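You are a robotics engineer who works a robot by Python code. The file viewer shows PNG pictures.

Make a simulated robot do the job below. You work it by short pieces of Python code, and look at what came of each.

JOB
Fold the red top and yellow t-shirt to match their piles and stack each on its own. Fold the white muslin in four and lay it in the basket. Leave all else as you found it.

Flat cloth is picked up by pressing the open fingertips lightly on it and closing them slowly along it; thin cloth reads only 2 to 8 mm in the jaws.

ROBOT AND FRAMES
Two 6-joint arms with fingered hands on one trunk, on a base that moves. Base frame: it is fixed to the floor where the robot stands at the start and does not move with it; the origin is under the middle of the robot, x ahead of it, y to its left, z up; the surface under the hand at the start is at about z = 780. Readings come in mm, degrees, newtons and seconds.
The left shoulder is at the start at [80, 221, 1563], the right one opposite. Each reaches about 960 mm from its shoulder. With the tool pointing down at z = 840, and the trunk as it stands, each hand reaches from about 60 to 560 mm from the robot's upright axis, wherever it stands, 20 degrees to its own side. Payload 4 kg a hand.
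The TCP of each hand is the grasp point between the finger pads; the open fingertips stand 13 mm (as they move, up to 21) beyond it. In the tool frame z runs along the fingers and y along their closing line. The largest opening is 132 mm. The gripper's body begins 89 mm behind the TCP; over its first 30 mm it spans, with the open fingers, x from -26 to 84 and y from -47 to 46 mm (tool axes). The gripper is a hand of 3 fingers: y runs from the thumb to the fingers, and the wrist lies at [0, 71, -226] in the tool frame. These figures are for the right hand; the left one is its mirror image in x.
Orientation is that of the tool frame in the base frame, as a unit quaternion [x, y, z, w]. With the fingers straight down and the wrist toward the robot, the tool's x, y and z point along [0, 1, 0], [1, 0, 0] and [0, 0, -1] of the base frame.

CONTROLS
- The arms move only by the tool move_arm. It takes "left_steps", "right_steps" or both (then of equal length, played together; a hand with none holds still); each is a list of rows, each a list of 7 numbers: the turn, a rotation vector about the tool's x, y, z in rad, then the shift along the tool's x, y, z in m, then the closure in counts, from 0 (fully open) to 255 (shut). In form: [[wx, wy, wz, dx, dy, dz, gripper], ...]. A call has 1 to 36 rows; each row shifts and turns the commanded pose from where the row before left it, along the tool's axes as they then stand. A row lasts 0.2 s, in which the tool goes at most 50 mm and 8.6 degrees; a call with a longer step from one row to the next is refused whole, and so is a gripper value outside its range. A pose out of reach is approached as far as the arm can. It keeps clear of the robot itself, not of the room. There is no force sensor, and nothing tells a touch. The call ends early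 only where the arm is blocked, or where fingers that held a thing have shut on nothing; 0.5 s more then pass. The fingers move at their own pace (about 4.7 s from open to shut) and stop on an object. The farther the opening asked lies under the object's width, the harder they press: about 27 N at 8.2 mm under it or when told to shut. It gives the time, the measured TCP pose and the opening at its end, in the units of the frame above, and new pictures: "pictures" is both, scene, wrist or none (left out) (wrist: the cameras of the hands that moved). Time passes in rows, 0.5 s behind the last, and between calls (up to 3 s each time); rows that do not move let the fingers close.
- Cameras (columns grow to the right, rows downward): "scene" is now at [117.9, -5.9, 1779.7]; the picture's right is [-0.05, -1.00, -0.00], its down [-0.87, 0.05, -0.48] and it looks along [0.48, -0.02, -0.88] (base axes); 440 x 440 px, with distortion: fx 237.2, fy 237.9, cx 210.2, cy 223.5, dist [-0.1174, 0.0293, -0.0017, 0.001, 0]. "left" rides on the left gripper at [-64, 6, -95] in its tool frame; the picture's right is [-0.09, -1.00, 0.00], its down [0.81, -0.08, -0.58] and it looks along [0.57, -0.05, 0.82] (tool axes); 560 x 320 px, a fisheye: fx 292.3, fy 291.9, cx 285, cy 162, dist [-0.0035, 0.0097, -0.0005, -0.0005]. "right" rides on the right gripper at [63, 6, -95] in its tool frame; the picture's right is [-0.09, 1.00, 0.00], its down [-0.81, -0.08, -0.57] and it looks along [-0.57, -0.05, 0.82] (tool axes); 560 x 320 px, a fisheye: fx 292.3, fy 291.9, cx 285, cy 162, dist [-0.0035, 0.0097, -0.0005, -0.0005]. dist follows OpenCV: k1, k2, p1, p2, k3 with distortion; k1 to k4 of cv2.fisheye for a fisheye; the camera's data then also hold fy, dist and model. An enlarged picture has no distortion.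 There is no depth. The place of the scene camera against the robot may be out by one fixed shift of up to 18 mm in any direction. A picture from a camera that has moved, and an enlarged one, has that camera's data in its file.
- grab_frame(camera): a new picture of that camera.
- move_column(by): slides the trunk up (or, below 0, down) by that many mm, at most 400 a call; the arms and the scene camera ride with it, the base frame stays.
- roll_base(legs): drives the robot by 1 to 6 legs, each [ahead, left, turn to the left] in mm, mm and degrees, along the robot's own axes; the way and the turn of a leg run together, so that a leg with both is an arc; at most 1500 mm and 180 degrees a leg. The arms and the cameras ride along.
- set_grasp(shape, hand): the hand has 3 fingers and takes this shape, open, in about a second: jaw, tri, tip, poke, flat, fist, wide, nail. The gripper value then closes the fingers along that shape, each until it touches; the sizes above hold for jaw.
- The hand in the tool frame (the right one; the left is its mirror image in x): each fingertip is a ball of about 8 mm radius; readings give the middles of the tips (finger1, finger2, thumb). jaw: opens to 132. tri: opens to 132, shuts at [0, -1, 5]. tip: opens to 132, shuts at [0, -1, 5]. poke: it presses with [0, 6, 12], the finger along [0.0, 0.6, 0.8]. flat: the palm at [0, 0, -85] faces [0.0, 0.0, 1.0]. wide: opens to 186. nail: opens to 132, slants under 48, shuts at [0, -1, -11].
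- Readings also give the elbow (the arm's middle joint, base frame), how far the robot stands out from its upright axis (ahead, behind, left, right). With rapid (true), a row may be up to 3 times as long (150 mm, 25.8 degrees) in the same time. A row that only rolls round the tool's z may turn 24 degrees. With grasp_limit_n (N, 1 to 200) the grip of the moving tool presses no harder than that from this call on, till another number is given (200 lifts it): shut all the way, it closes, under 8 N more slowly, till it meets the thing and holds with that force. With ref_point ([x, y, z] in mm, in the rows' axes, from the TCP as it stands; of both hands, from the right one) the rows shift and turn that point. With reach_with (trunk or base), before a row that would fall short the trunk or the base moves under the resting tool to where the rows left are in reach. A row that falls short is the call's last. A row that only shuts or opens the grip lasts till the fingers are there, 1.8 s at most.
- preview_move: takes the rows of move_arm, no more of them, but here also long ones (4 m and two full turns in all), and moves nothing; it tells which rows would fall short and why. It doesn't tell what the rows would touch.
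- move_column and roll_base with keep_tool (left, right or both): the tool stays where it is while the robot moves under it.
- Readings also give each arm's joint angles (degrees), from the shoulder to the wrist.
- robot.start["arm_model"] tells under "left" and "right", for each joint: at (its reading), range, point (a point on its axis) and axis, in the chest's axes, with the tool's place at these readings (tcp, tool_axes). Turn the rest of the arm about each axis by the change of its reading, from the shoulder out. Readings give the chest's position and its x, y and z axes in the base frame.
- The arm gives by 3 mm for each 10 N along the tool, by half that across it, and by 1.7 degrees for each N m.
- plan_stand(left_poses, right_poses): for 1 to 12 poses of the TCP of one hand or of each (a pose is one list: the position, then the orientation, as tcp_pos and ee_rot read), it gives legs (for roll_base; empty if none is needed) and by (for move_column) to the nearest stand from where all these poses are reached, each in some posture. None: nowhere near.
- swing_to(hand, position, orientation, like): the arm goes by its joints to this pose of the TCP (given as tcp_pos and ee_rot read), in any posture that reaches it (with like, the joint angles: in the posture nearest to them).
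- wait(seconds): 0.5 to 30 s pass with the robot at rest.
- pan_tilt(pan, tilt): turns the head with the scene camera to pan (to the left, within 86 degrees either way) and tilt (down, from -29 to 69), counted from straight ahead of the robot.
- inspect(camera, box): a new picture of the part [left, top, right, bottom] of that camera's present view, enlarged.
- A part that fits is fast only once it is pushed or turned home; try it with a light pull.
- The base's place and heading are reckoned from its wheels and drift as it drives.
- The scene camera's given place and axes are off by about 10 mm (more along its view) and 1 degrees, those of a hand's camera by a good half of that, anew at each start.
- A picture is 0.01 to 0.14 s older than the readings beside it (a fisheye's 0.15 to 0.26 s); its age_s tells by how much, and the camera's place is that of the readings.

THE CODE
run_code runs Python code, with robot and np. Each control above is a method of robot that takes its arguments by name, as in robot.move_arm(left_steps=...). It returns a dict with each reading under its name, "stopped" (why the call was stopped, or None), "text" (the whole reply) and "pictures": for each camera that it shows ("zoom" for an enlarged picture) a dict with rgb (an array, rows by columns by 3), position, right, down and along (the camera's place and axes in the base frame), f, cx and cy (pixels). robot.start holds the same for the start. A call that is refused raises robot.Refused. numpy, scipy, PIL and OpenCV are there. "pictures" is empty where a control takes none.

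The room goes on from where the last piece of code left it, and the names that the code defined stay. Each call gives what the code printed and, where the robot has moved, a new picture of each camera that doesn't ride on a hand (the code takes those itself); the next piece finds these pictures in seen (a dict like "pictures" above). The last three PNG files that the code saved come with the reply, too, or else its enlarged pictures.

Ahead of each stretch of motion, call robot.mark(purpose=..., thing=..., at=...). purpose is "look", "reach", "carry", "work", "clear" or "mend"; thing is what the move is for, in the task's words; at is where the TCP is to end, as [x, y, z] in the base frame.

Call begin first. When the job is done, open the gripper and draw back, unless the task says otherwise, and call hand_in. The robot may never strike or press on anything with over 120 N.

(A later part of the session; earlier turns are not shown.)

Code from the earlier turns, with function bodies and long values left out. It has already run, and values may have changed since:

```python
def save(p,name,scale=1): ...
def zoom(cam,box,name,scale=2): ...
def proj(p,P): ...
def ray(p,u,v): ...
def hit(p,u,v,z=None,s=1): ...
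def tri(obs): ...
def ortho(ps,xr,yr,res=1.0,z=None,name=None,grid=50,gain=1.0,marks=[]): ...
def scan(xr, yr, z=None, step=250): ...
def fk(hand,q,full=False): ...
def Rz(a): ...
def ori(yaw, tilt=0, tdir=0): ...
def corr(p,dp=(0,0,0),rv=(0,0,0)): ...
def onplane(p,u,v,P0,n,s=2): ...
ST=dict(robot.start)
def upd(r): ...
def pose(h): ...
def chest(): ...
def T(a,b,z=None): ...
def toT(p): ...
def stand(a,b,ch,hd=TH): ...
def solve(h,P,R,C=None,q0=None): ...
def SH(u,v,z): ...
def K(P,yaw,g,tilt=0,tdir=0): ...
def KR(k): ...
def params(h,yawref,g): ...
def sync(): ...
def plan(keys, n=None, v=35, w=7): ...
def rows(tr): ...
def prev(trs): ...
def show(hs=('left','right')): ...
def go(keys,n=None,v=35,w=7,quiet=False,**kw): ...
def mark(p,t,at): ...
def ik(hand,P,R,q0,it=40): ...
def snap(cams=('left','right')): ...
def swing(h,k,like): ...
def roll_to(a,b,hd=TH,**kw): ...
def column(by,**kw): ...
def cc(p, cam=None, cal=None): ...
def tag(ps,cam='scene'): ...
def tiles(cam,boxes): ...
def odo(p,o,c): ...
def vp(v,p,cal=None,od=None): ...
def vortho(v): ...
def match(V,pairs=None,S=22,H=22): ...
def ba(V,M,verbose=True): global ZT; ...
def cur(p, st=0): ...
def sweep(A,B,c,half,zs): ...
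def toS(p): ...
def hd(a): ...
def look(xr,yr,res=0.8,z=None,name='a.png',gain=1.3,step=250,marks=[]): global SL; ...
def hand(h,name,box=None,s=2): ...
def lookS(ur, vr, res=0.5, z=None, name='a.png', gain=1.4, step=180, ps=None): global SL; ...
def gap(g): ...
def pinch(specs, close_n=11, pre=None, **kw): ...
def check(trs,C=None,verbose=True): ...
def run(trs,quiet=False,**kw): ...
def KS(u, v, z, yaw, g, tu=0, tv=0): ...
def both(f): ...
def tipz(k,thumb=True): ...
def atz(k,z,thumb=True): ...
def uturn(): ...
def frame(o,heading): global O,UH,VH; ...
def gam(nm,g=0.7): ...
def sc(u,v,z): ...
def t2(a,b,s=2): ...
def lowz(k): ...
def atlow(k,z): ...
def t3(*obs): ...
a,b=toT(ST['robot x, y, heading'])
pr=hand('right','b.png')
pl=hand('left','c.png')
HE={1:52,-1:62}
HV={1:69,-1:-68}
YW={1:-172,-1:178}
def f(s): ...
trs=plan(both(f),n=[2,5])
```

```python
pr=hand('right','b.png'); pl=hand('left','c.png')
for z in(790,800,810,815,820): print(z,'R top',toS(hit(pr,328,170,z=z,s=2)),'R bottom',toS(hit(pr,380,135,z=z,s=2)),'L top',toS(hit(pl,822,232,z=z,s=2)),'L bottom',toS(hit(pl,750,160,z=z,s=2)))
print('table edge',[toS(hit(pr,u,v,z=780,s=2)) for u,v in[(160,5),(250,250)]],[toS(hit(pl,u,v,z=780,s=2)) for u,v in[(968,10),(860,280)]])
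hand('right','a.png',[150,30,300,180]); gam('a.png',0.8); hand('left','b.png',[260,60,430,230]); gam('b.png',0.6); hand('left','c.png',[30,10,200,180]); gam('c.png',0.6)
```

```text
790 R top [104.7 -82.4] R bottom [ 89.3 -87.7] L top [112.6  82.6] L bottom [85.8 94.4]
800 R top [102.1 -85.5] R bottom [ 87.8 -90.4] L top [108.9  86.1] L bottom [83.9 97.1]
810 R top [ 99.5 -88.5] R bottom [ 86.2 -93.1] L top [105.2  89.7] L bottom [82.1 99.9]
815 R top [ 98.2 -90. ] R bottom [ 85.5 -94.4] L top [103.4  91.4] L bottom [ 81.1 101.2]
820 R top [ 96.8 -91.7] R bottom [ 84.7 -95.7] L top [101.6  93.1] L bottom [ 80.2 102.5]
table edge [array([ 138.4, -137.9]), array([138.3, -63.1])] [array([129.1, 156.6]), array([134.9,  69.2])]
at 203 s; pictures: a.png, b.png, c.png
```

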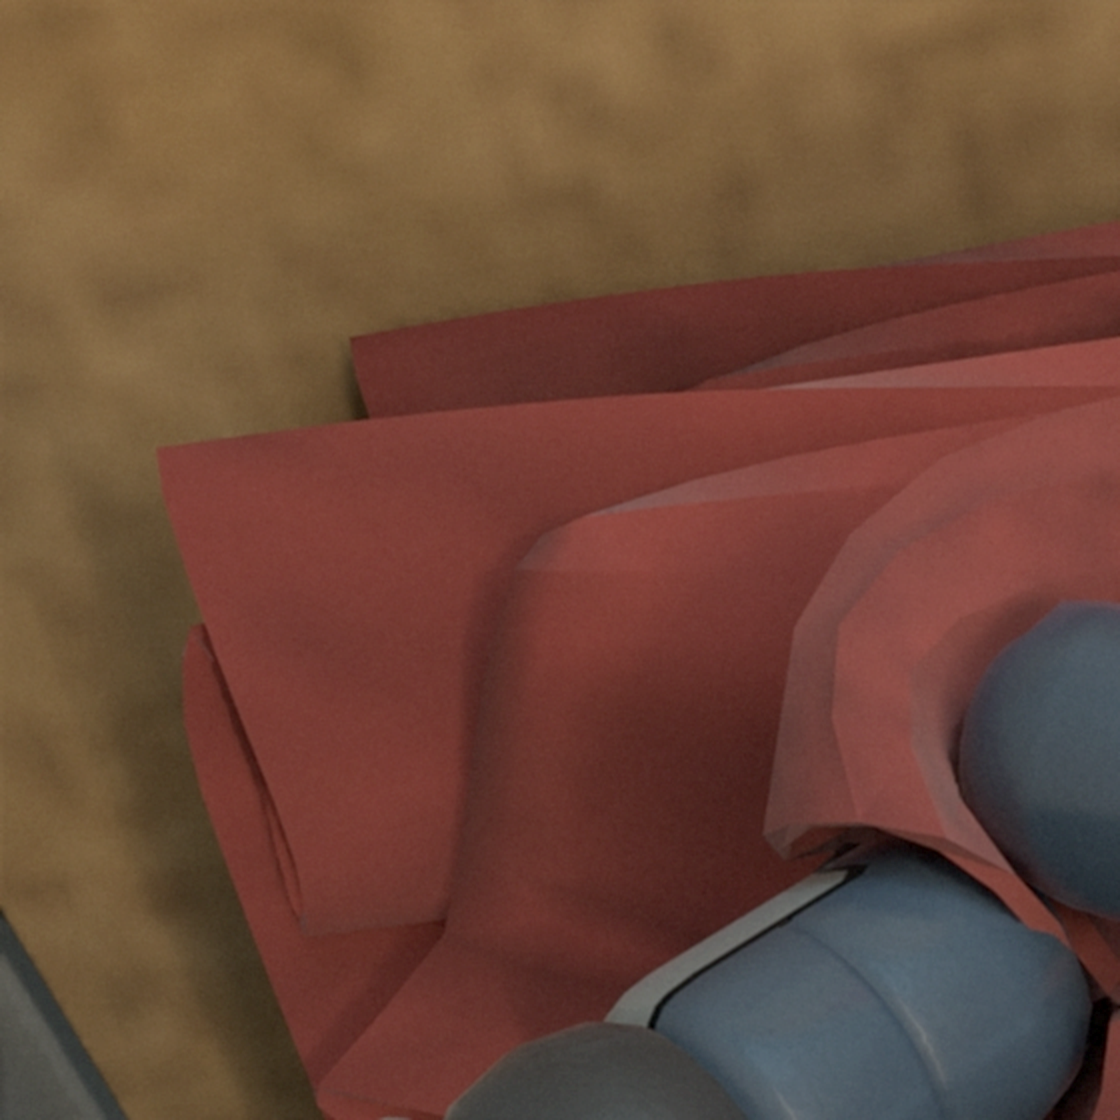

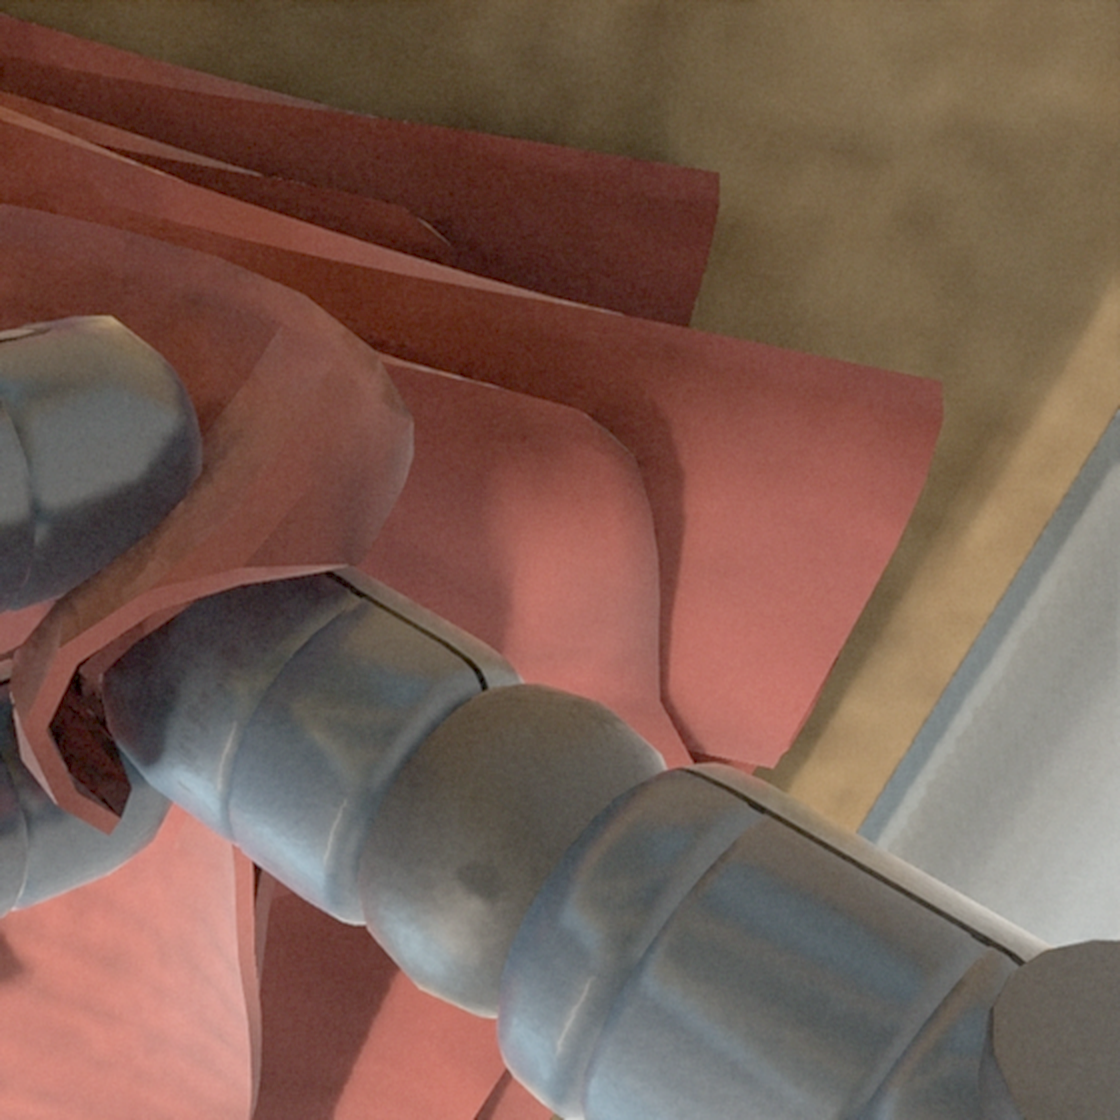

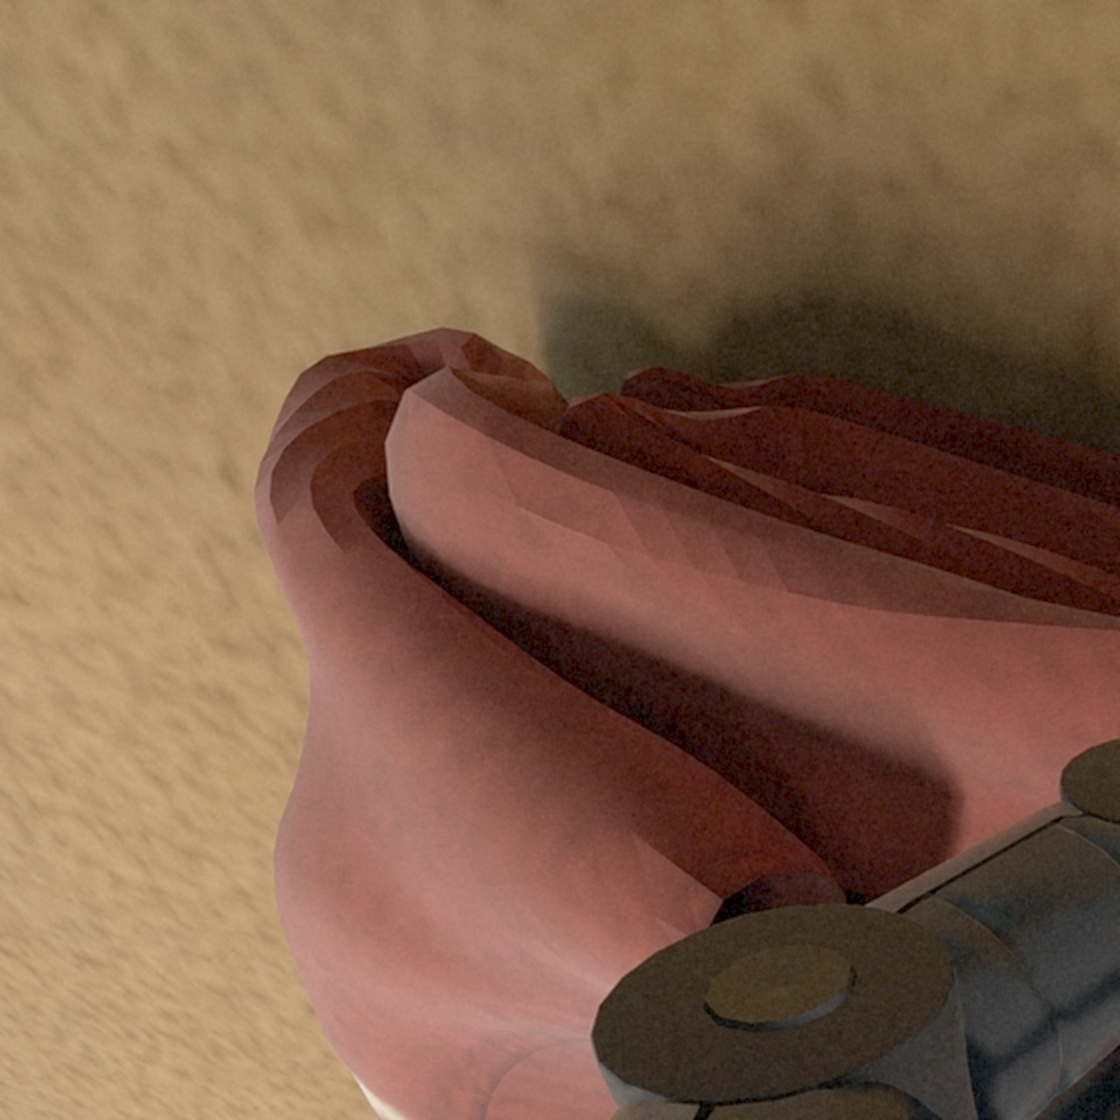

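```python
SV={1:43,-1:-66}
def f(s):
    v=HV[s]+3
    return [KS(58,v,849,YW[s],200,-10,-2*s),KS(58,v,882,YW[s],180,-6,-3*s),KS(-20,SV[s],905,YW[s],175,0,-6*s)]
trs=plan(both(f),n=[5,3,4])
if check(trs):
    mark('mend','red top',SH(-20,43,905)); run(trs)
    pr=hand('right','b.png'); gam('b.png'); pl=hand('left','c.png'); gam('c.png'); lookS([-170,170],[-150,150],0.4,z=850,name='a.png')
```

```text
left 12 rows; min [  -7.   14.   63.   -6.  -75. -168.] max [  -4.   33.  100.   -4.  -67. -164.] maxstep 8.0 bad []
right 12 rows; min [ -28.   22.   43.  -16.  -73. -149.] max [ -24.   45.   88.  -13.  -61. -147.] maxstep 9.0 bad []
left pos [941.3, 361.6, 903.9] cmd [ 940.5  361.1  905.  -181.    -0.9   -5.9  175. ] w 40.3 tips [[-11.5, 27.8, 5.6], [11.8, 27.1, 5.4], [-0.2, -29.3, 4.6]] q [-6.7, 13.6, 0.0, 100.6, -4.4, -74.7, -164.5]
right pos [924.5, 252.7, 903.9] cmd [923.4 253.4 905.  169.    0.9   5.9 175. ] w 40.3 tips [[11.2, 27.8, 5.2], [-12.0, 28.4, 5.2], [-0.5, -28.2, 4.2]] q [-28.5, 22.1, 0.0, 88.2, -16.0, -73.4, -147.1]
base [318.3, 296.7, -8.2] chest [326.8, 293.9, 1380.2] t 205.8
at 206 s; pictures: scene, b.png, c.png, a.png
```

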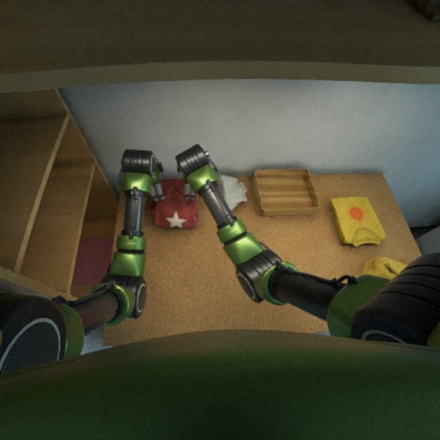

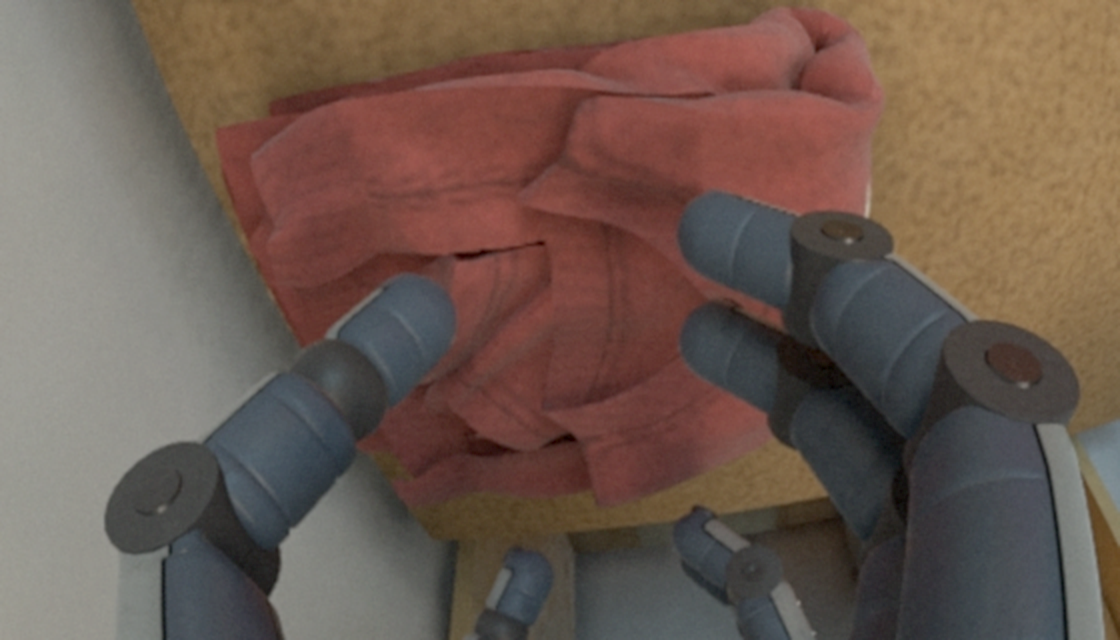

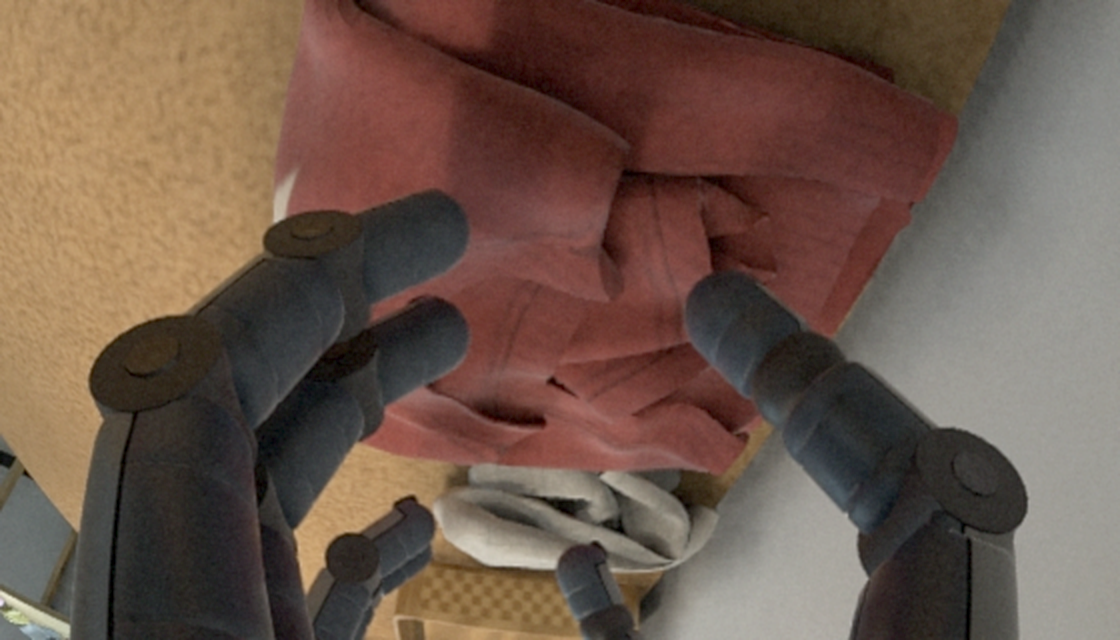

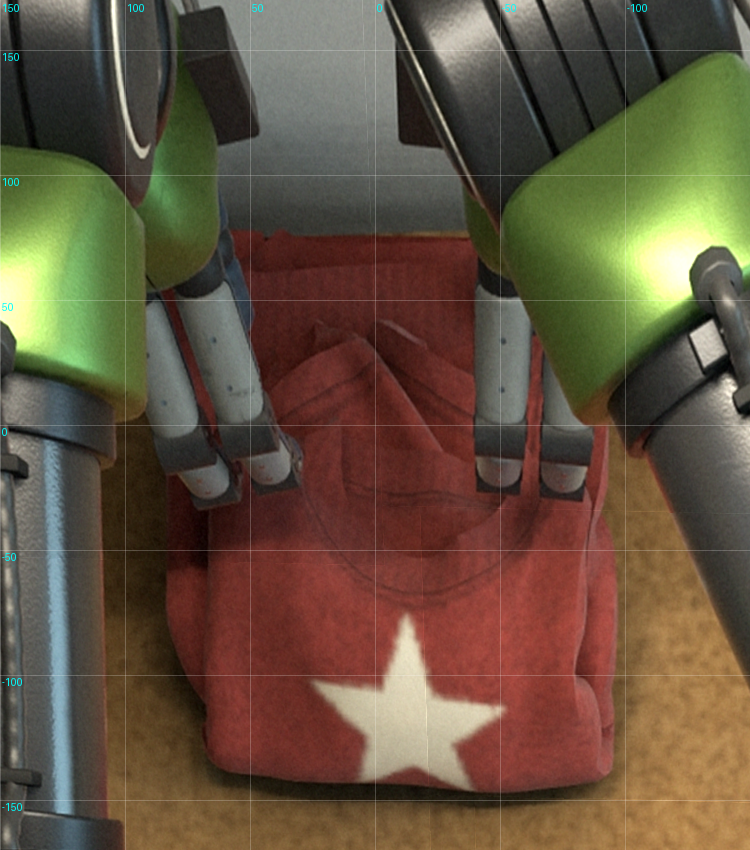

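```python
print('L shoulder',t3((pl,628,148),(pr,598,505)),'L collar tip',t3((pl,607,301),(pr,543,410)))
print('R collar tip',t3((pr,520,198),(pl,547,425)),'R back collar',t3((pr,547,243),(pl,548,378)))
print('R shoulder',[toS(hit(pr,580,100,z=z,s=2)) for z in(850,857,864)])
print('hem corners',t3((pl,925,200),(pr,400,490)),toS(hit(pr,252,155,z=835,s=2)))
```

```text
L shoulder (array([-14.1,  62.7]), np.float64(866.0), [0.4, 0.4]) L collar tip (array([-2.7, 12.3]), np.float64(857.5), [1.9, 1.9])
R collar tip (array([ -6.5, -59.8]), np.float64(846.7), [0.1, 0.1]) R back collar (array([-10.6, -40.5]), np.float64(840.5), [0.1, 0.1])
R shoulder [array([-25.4, -85.9]), array([-25.5, -88.5]), array([-25.6, -90.9])]
hem corners (array([74.3, 69.2]), np.float64(850.3), [2.6, 2.6]) [ 71.2 -83.7]
at 206 s; pictures: none, as the robot has not moved
```

```python
SE={1:-13,-1:-17}; SZ={1:845,-1:836.5}; SV={1:44,-1:-68}
def f(s):
    e=SE[s]; v=SV[s]; z=SZ[s]
    return [atz(KS(e-13,v,850,YW[s],175,-3,-5*s),z),atz(KS(e-23,v,850,YW[s],215,-3,-5*s),z-1),atz(KS(e-32,v,850,YW[s],255,-3,-5*s),z-1),atz(KS(e-32,v,850,YW[s],255,-3,-5*s),z-1),KS(e-22,v+2,884,YW[s],255,-6,-5*s)]
trs=plan(both(f),n=[4,4,5,2,3])
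if check(trs):
    mark('mend','red top',SH(-35,46,884)); run(trs)
    pr=hand('right','b.png'); gam('b.png'); pl=hand('left','c.png'); gam('c.png')
```

```text
left 18 rows; min [  -7.   11.   93.   -5.  -78. -165.] max [  -7.   15.  100.   -4.  -71. -164.] maxstep 3.0 bad []
right 18 rows; min [ -29.   19.   81.  -16.  -76. -147.] max [ -28.   23.   88.  -14.  -68. -145.] maxstep 3.0 bad []
left pos [927.0, 366.9, 883.7] cmd [ 926.1  366.4  884.  -181.    -6.7   -4.   255. ] w 8.0 tips [[-11.9, 10.3, 3.8], [12.8, 7.7, 3.4], [0.0, -4.2, -0.3]] q [-6.6, 14.5, 0.0, 97.1, -4.2, -78.1, -165.4]
right pos [904.7, 255.7, 883.1] cmd [904.7 256.4 884.  169.   -5.1   5.9 255. ] w 10.8 tips [[12.0, 8.5, 2.6], [-11.4, 8.2, 2.9], [-0.1, -3.8, -1.4]] q [-28.6, 22.4, 0.0, 85.3, -13.9, -76.5, -147.4]
base [318.2, 296.7, -8.2] chest [326.5, 294.0, 1380.1] t 210.3
at 210 s; pictures: scene, b.png, c.png
```

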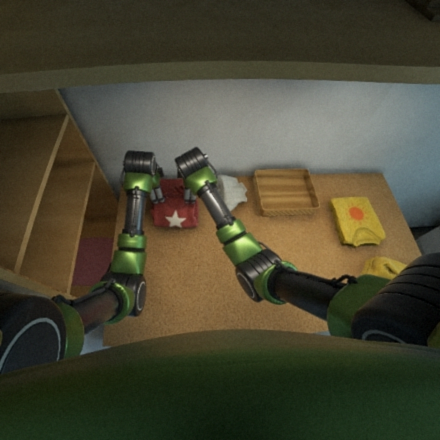

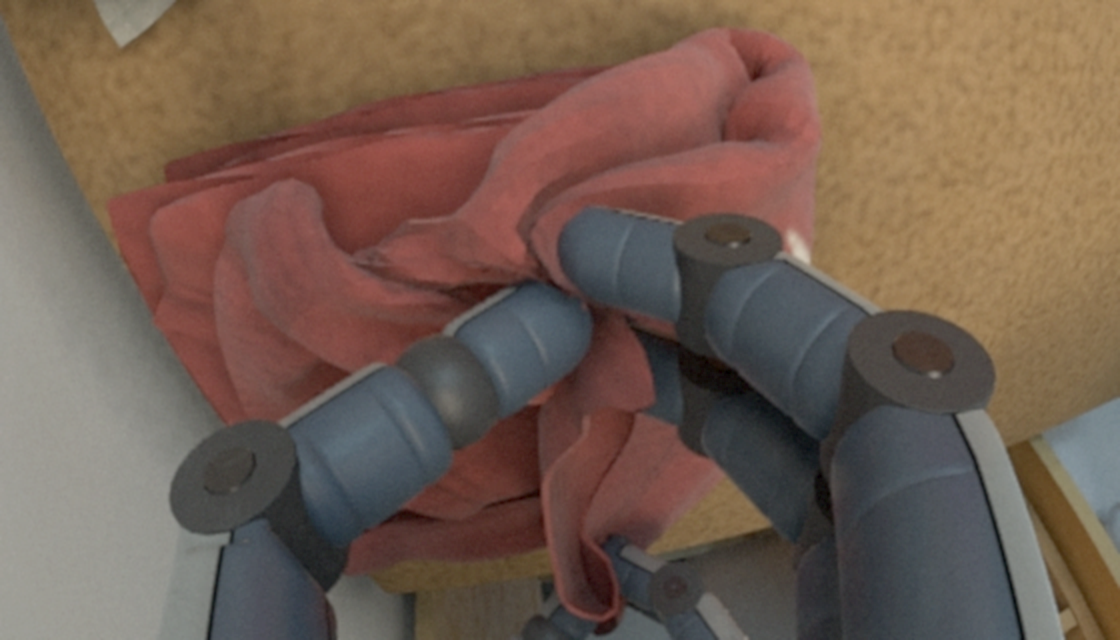

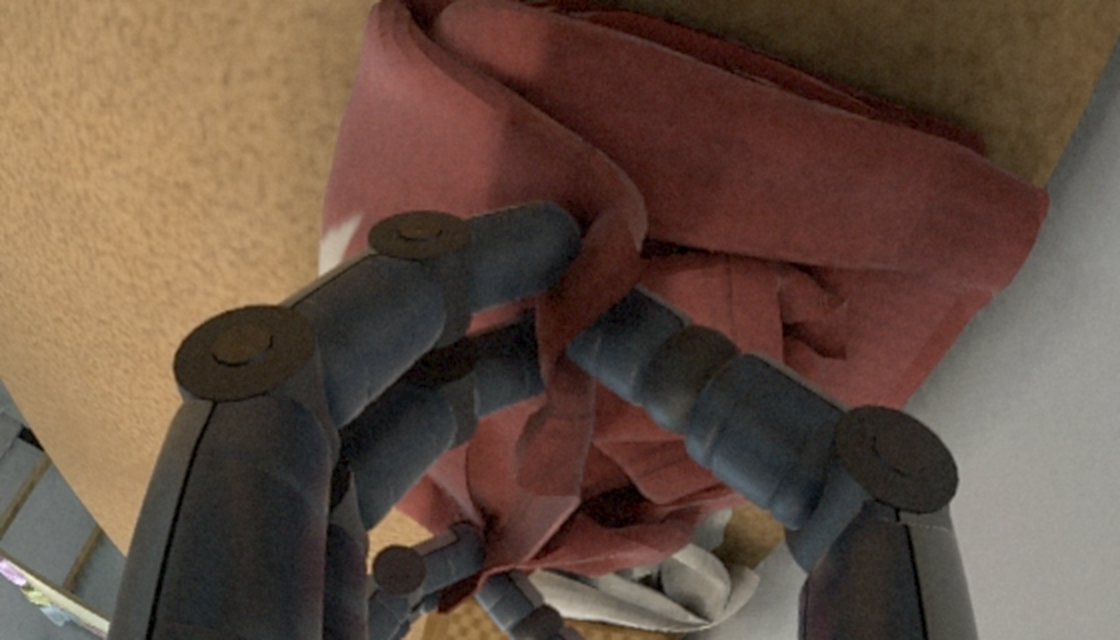

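```python
e=SE[-1]; v=SV[-1]; s=-1
R_=[atz(KS(e-28,v-2,850,178,255,-3,5),836),atz(KS(e-9,v-5,850,178,175,-5,5),834.5),atz(KS(e+6,v-7,850,178,165,-8,5),835),KS(e+6,v-4,900,178,170,-3,5)]
trs=plan({'right':R_},n=[3,8,3,4])
if check(trs):
    mark('mend','red top',R_[-1]); run(trs)
    pr=hand('right','b.png'); gam('b.png'); pl=hand('left','c.png'); gam('c.png'); lookS([-170,170],[-150,150],0.4,z=850,name='a.png')
```

```text
right 18 rows; min [ -29.   19.   73.  -16.  -76. -149.] max [ -26.   27.   84.  -12.  -69. -145.] maxstep 3.0 bad []
right pos [932.1, 245.3, 899.5] cmd [931.4 246.1 900.  169.   -2.2   5.4 170. ] w 45.4 tips [[11.7, 29.9, 5.2], [-12.3, 30.3, 5.2], [-0.1, -31.5, 3.9]] q [-27.2, 24.6, 0.0, 84.2, -14.5, -74.5, -148.8]
base [318.3, 296.7, -8.2] chest [326.7, 293.9, 1380.1] t 214.4
at 214 s; pictures: scene, b.png, c.png, a.png
```

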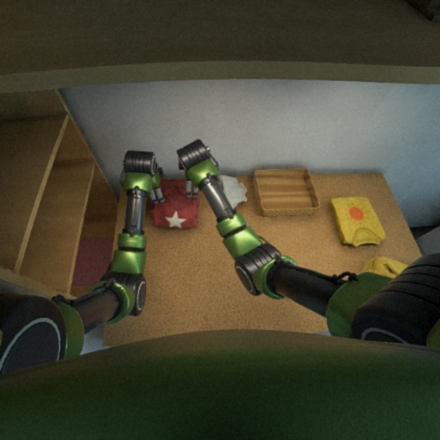

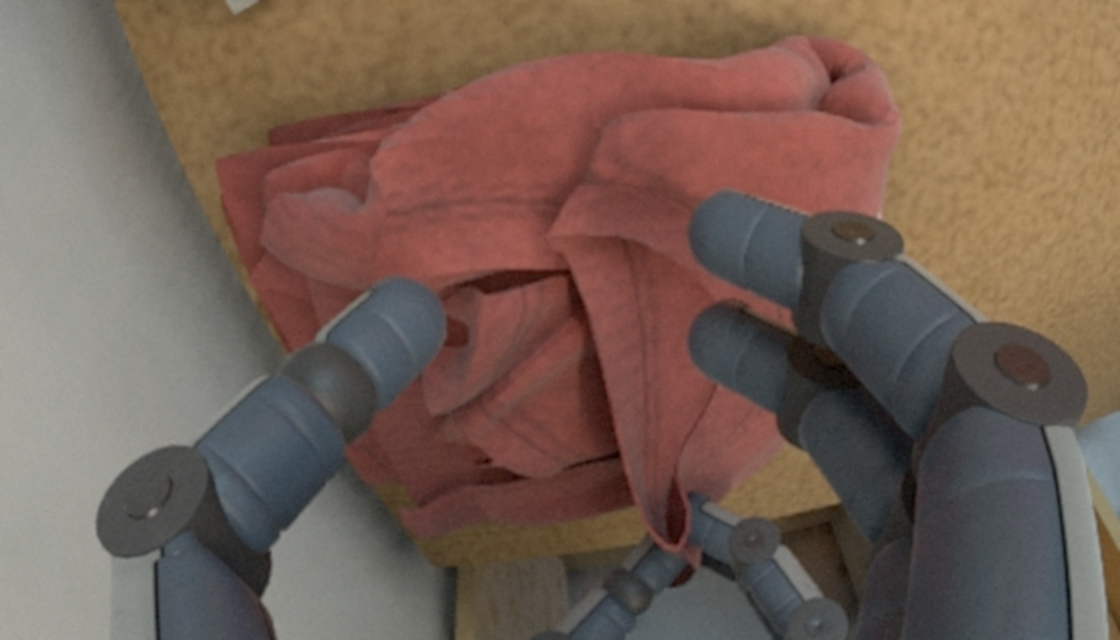

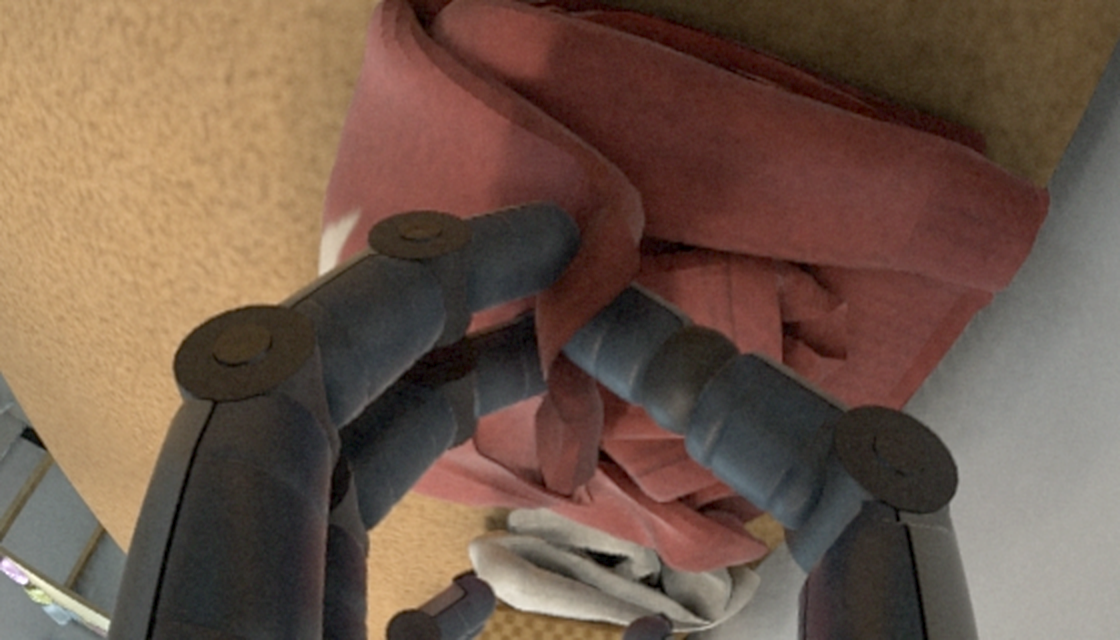

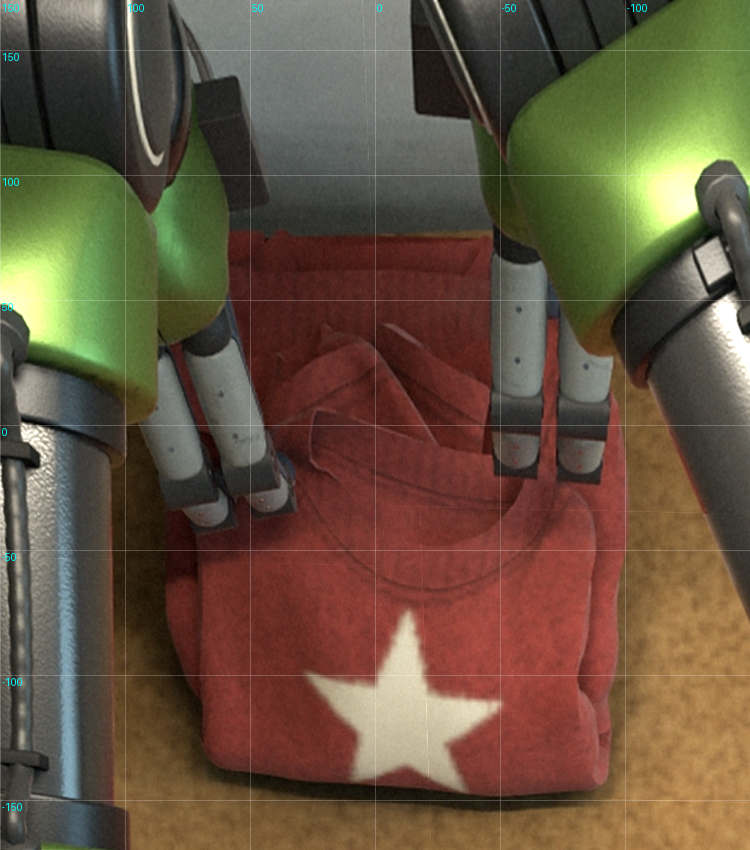

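```python
mark('mend','red top',SH(-12,56,915))
go({'left':[KS(-12,56,915,YW[1],255,-6,-6)]},n=[5])
pr=hand('right','b.png'); gam('b.png'); pl=hand('left','c.png'); gam('c.png'); lookS([-170,170],[-150,150],0.4,z=860,name='a.png')
```

```text
left pos [951.6, 373.2, 913.6] cmd [ 950.4  372.7  915.  -181.    -6.9   -5.   255. ] w 8.0 tips [[-11.9, 10.3, 3.8], [12.8, 7.7, 3.4], [0.0, -4.2, -0.3]] q [-4.7, 18.8, 0.0, 96.0, -2.2, -81.0, -167.0]
base [318.3, 296.7, -8.2] chest [326.8, 294.0, 1380.1] t 216.2
at 217 s; pictures: scene, b.png, c.png, a.png
```

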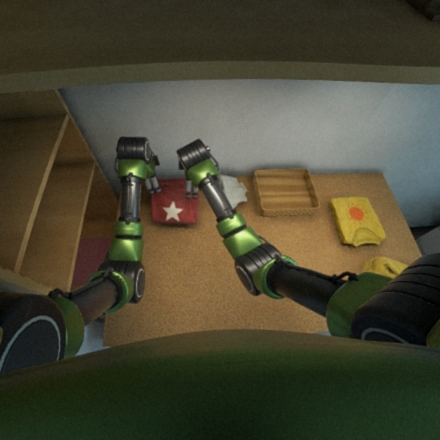

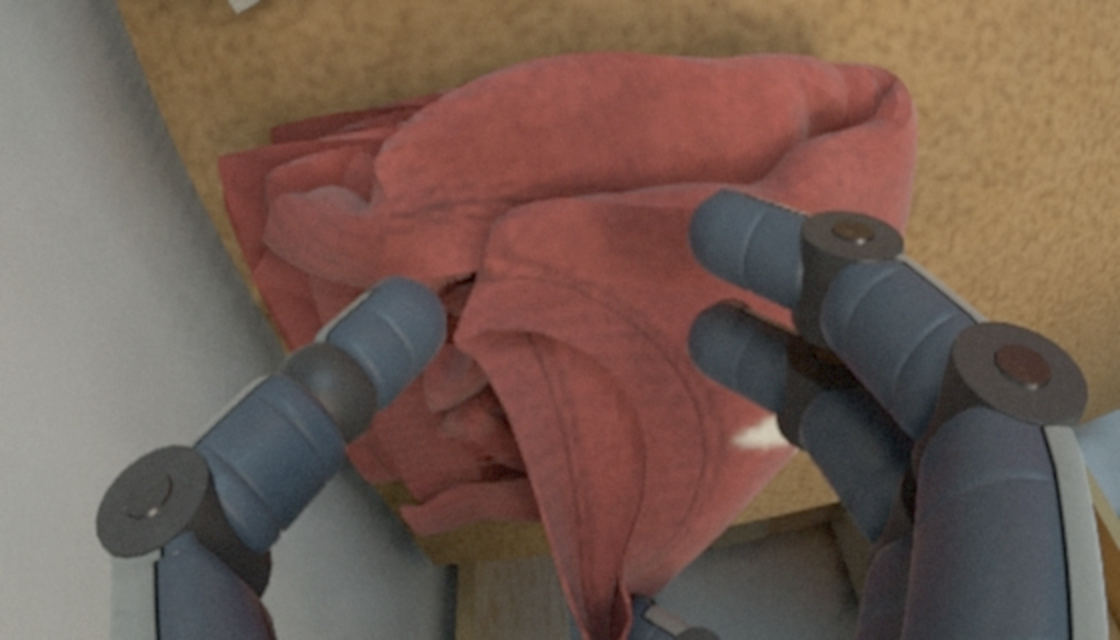

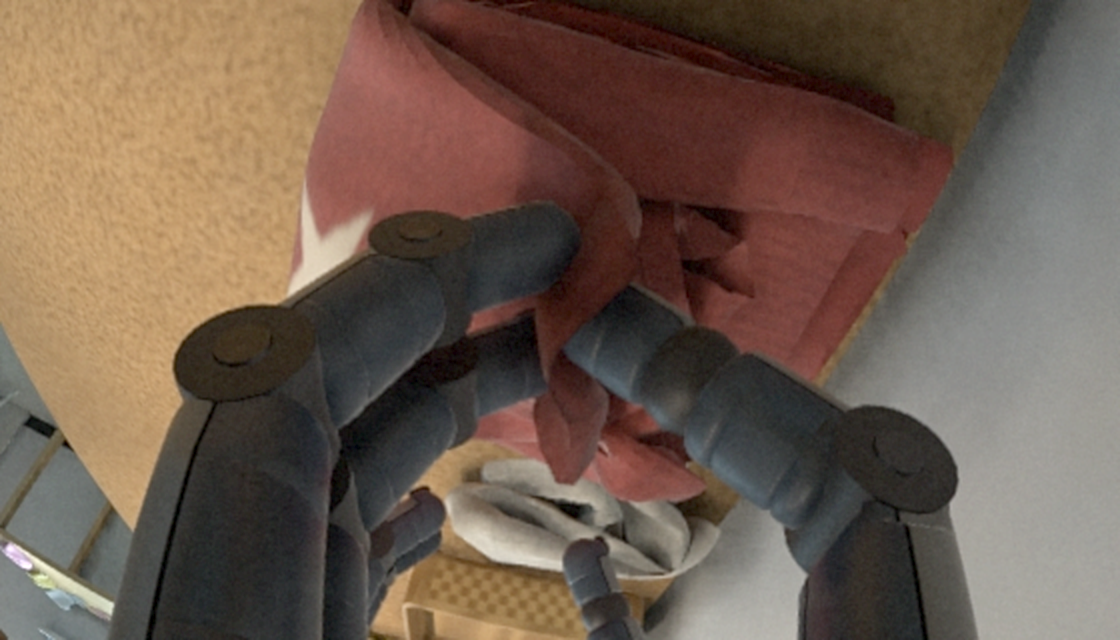

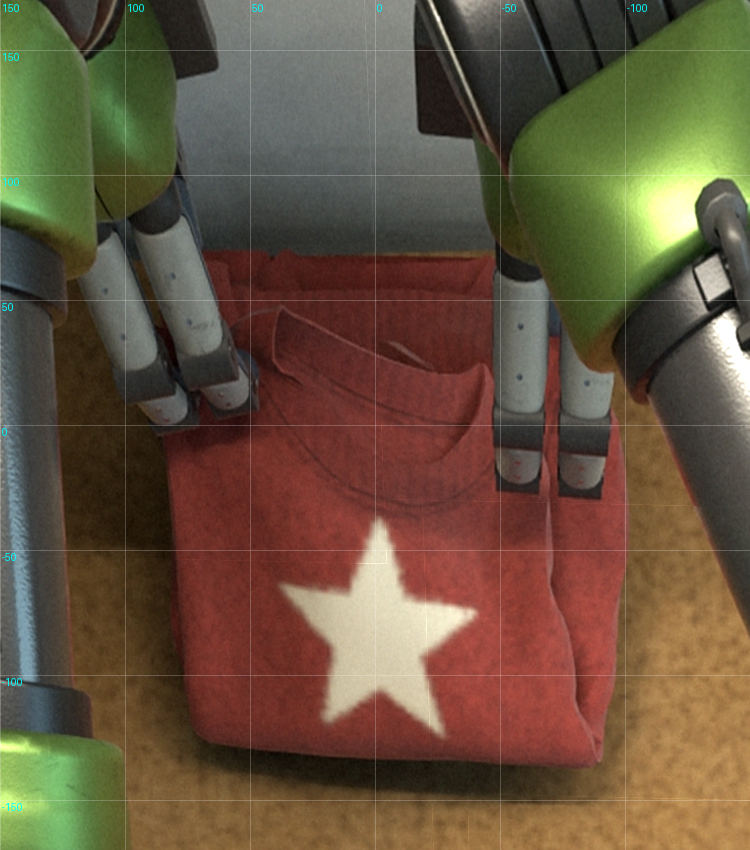

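```python
s0=SL[0]
print('R collar tip',t3((pr,455,340),sc(24,-44,860)),'star tip',t3((pr,731,438),sc(-37,-2,860)))
print('R shoulder',[(z,toS(hit(pr,500,212,z=z,s=2))) for z in(845,852,860,868)])
print('flap',t3((pr,265,240),(pl,706,490)))
hand('right','b.png',[190,70,340,220]); gam('b.png'); hand('left','c.png',[230,180,380,290]); gam('c.png')
```

```text
R collar tip (array([ 19.7, -44.1]), np.float64(867.0), [1.0, 1.0]) star tip (array([-49.8,  -4.4]), np.float64(880.5), [0.8, 0.8])
R shoulder [(845, array([  4.9, -65.6])), (852, array([  4. , -69.4])), (860, array([  2.9, -73.8])), (868, array([  1.7, -78.1]))]
flap (array([ 70.3, -73.2]), np.float64(849.7), [0.8, 0.8])
at 217 s; pictures: b.png, c.png
```

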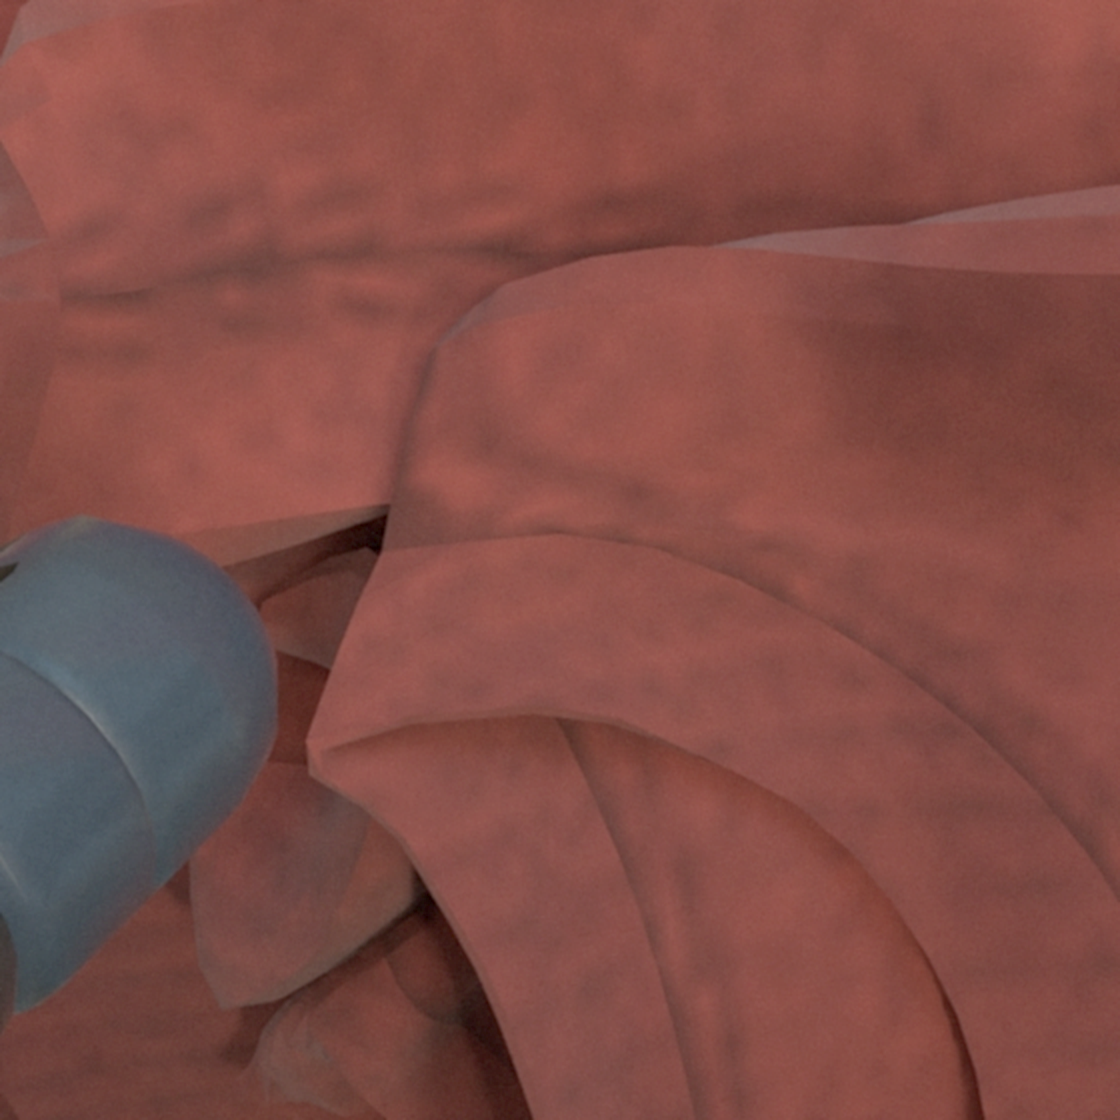

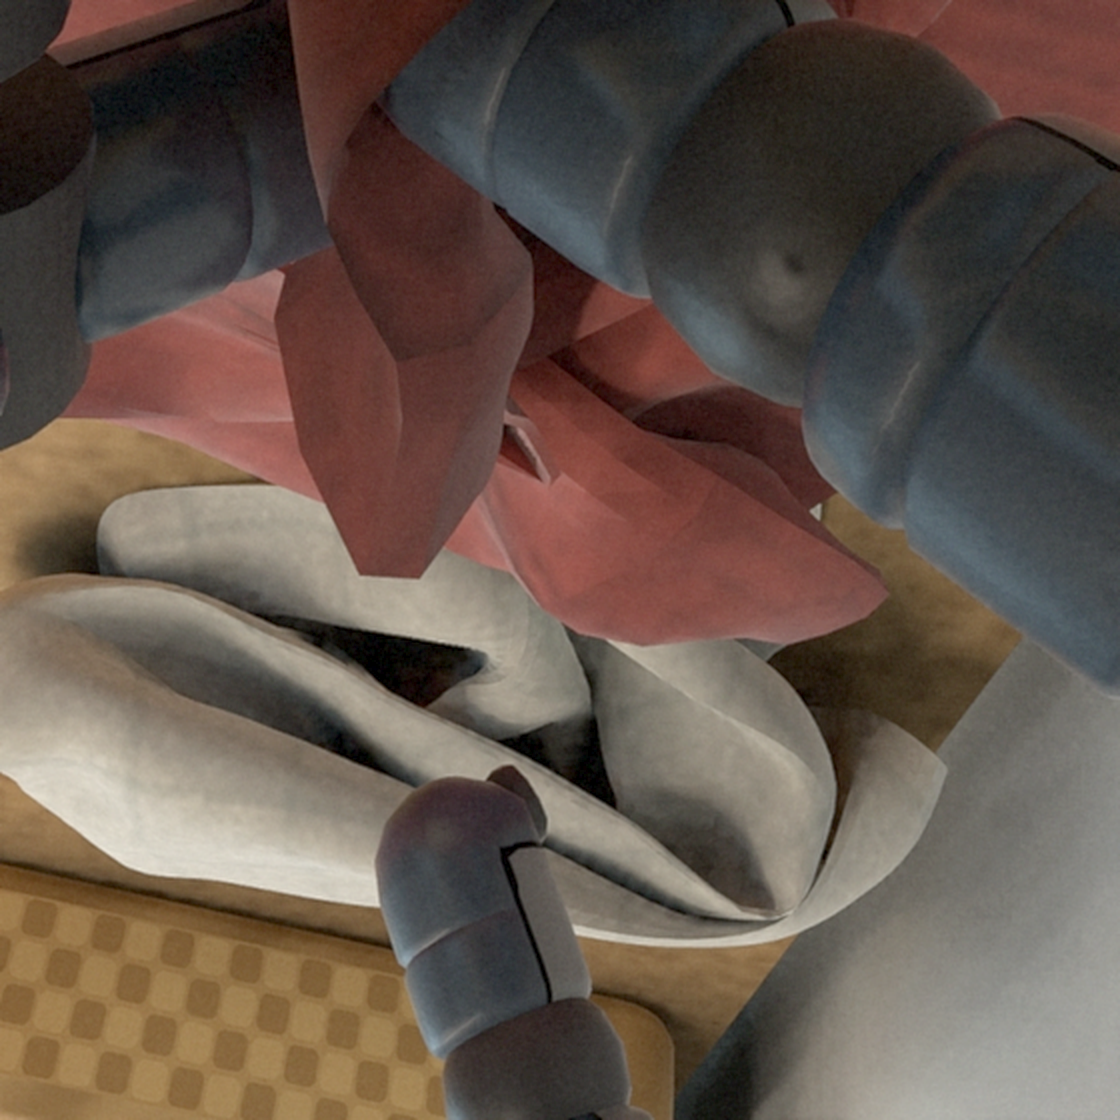

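```python
R_=[KS(9,-51,890,178,183,-6,7),atz(KS(9,-51,870,178,183,-8,7),853),atz(KS(-6,-51,870,178,255,-8,7),853),atz(KS(-6,-51,870,178,255,-8,7),853),KS(6,-50,895,178,255,-8,7)]
trs=plan({'right':R_},n=[2,3,8,2,3])
if check(trs):
    mark('mend','red top',R_[-1]); run(trs)
    pr=hand('right','b.png'); gam('b.png'); pl=hand('left','c.png'); gam('c.png'); lookS([-170,170],[-150,150],0.4,z=860,name='a.png')
```

```text
right 18 rows; min [ -27.   25.   69.  -14.  -74. -149.] max [ -26.   31.   83.  -11.  -69. -147.] maxstep 5.0 bad []
right pos [952.3, 264.0, 894.0] cmd [951.6 265.2 895.  169.   -6.8   8.2 255. ] w 0.0 tips [[11.5, -0.7, 3.9], [-12.4, 6.2, 5.9], [0.7, -4.5, 3.7]] q [-26.7, 30.9, 0.0, 73.7, -10.7, -74.0, -148.0]
base [318.3, 296.7, -8.2] chest [327.1, 294.0, 1380.1] t 222.8
at 226 s; pictures: scene, b.png, c.png, a.png
```

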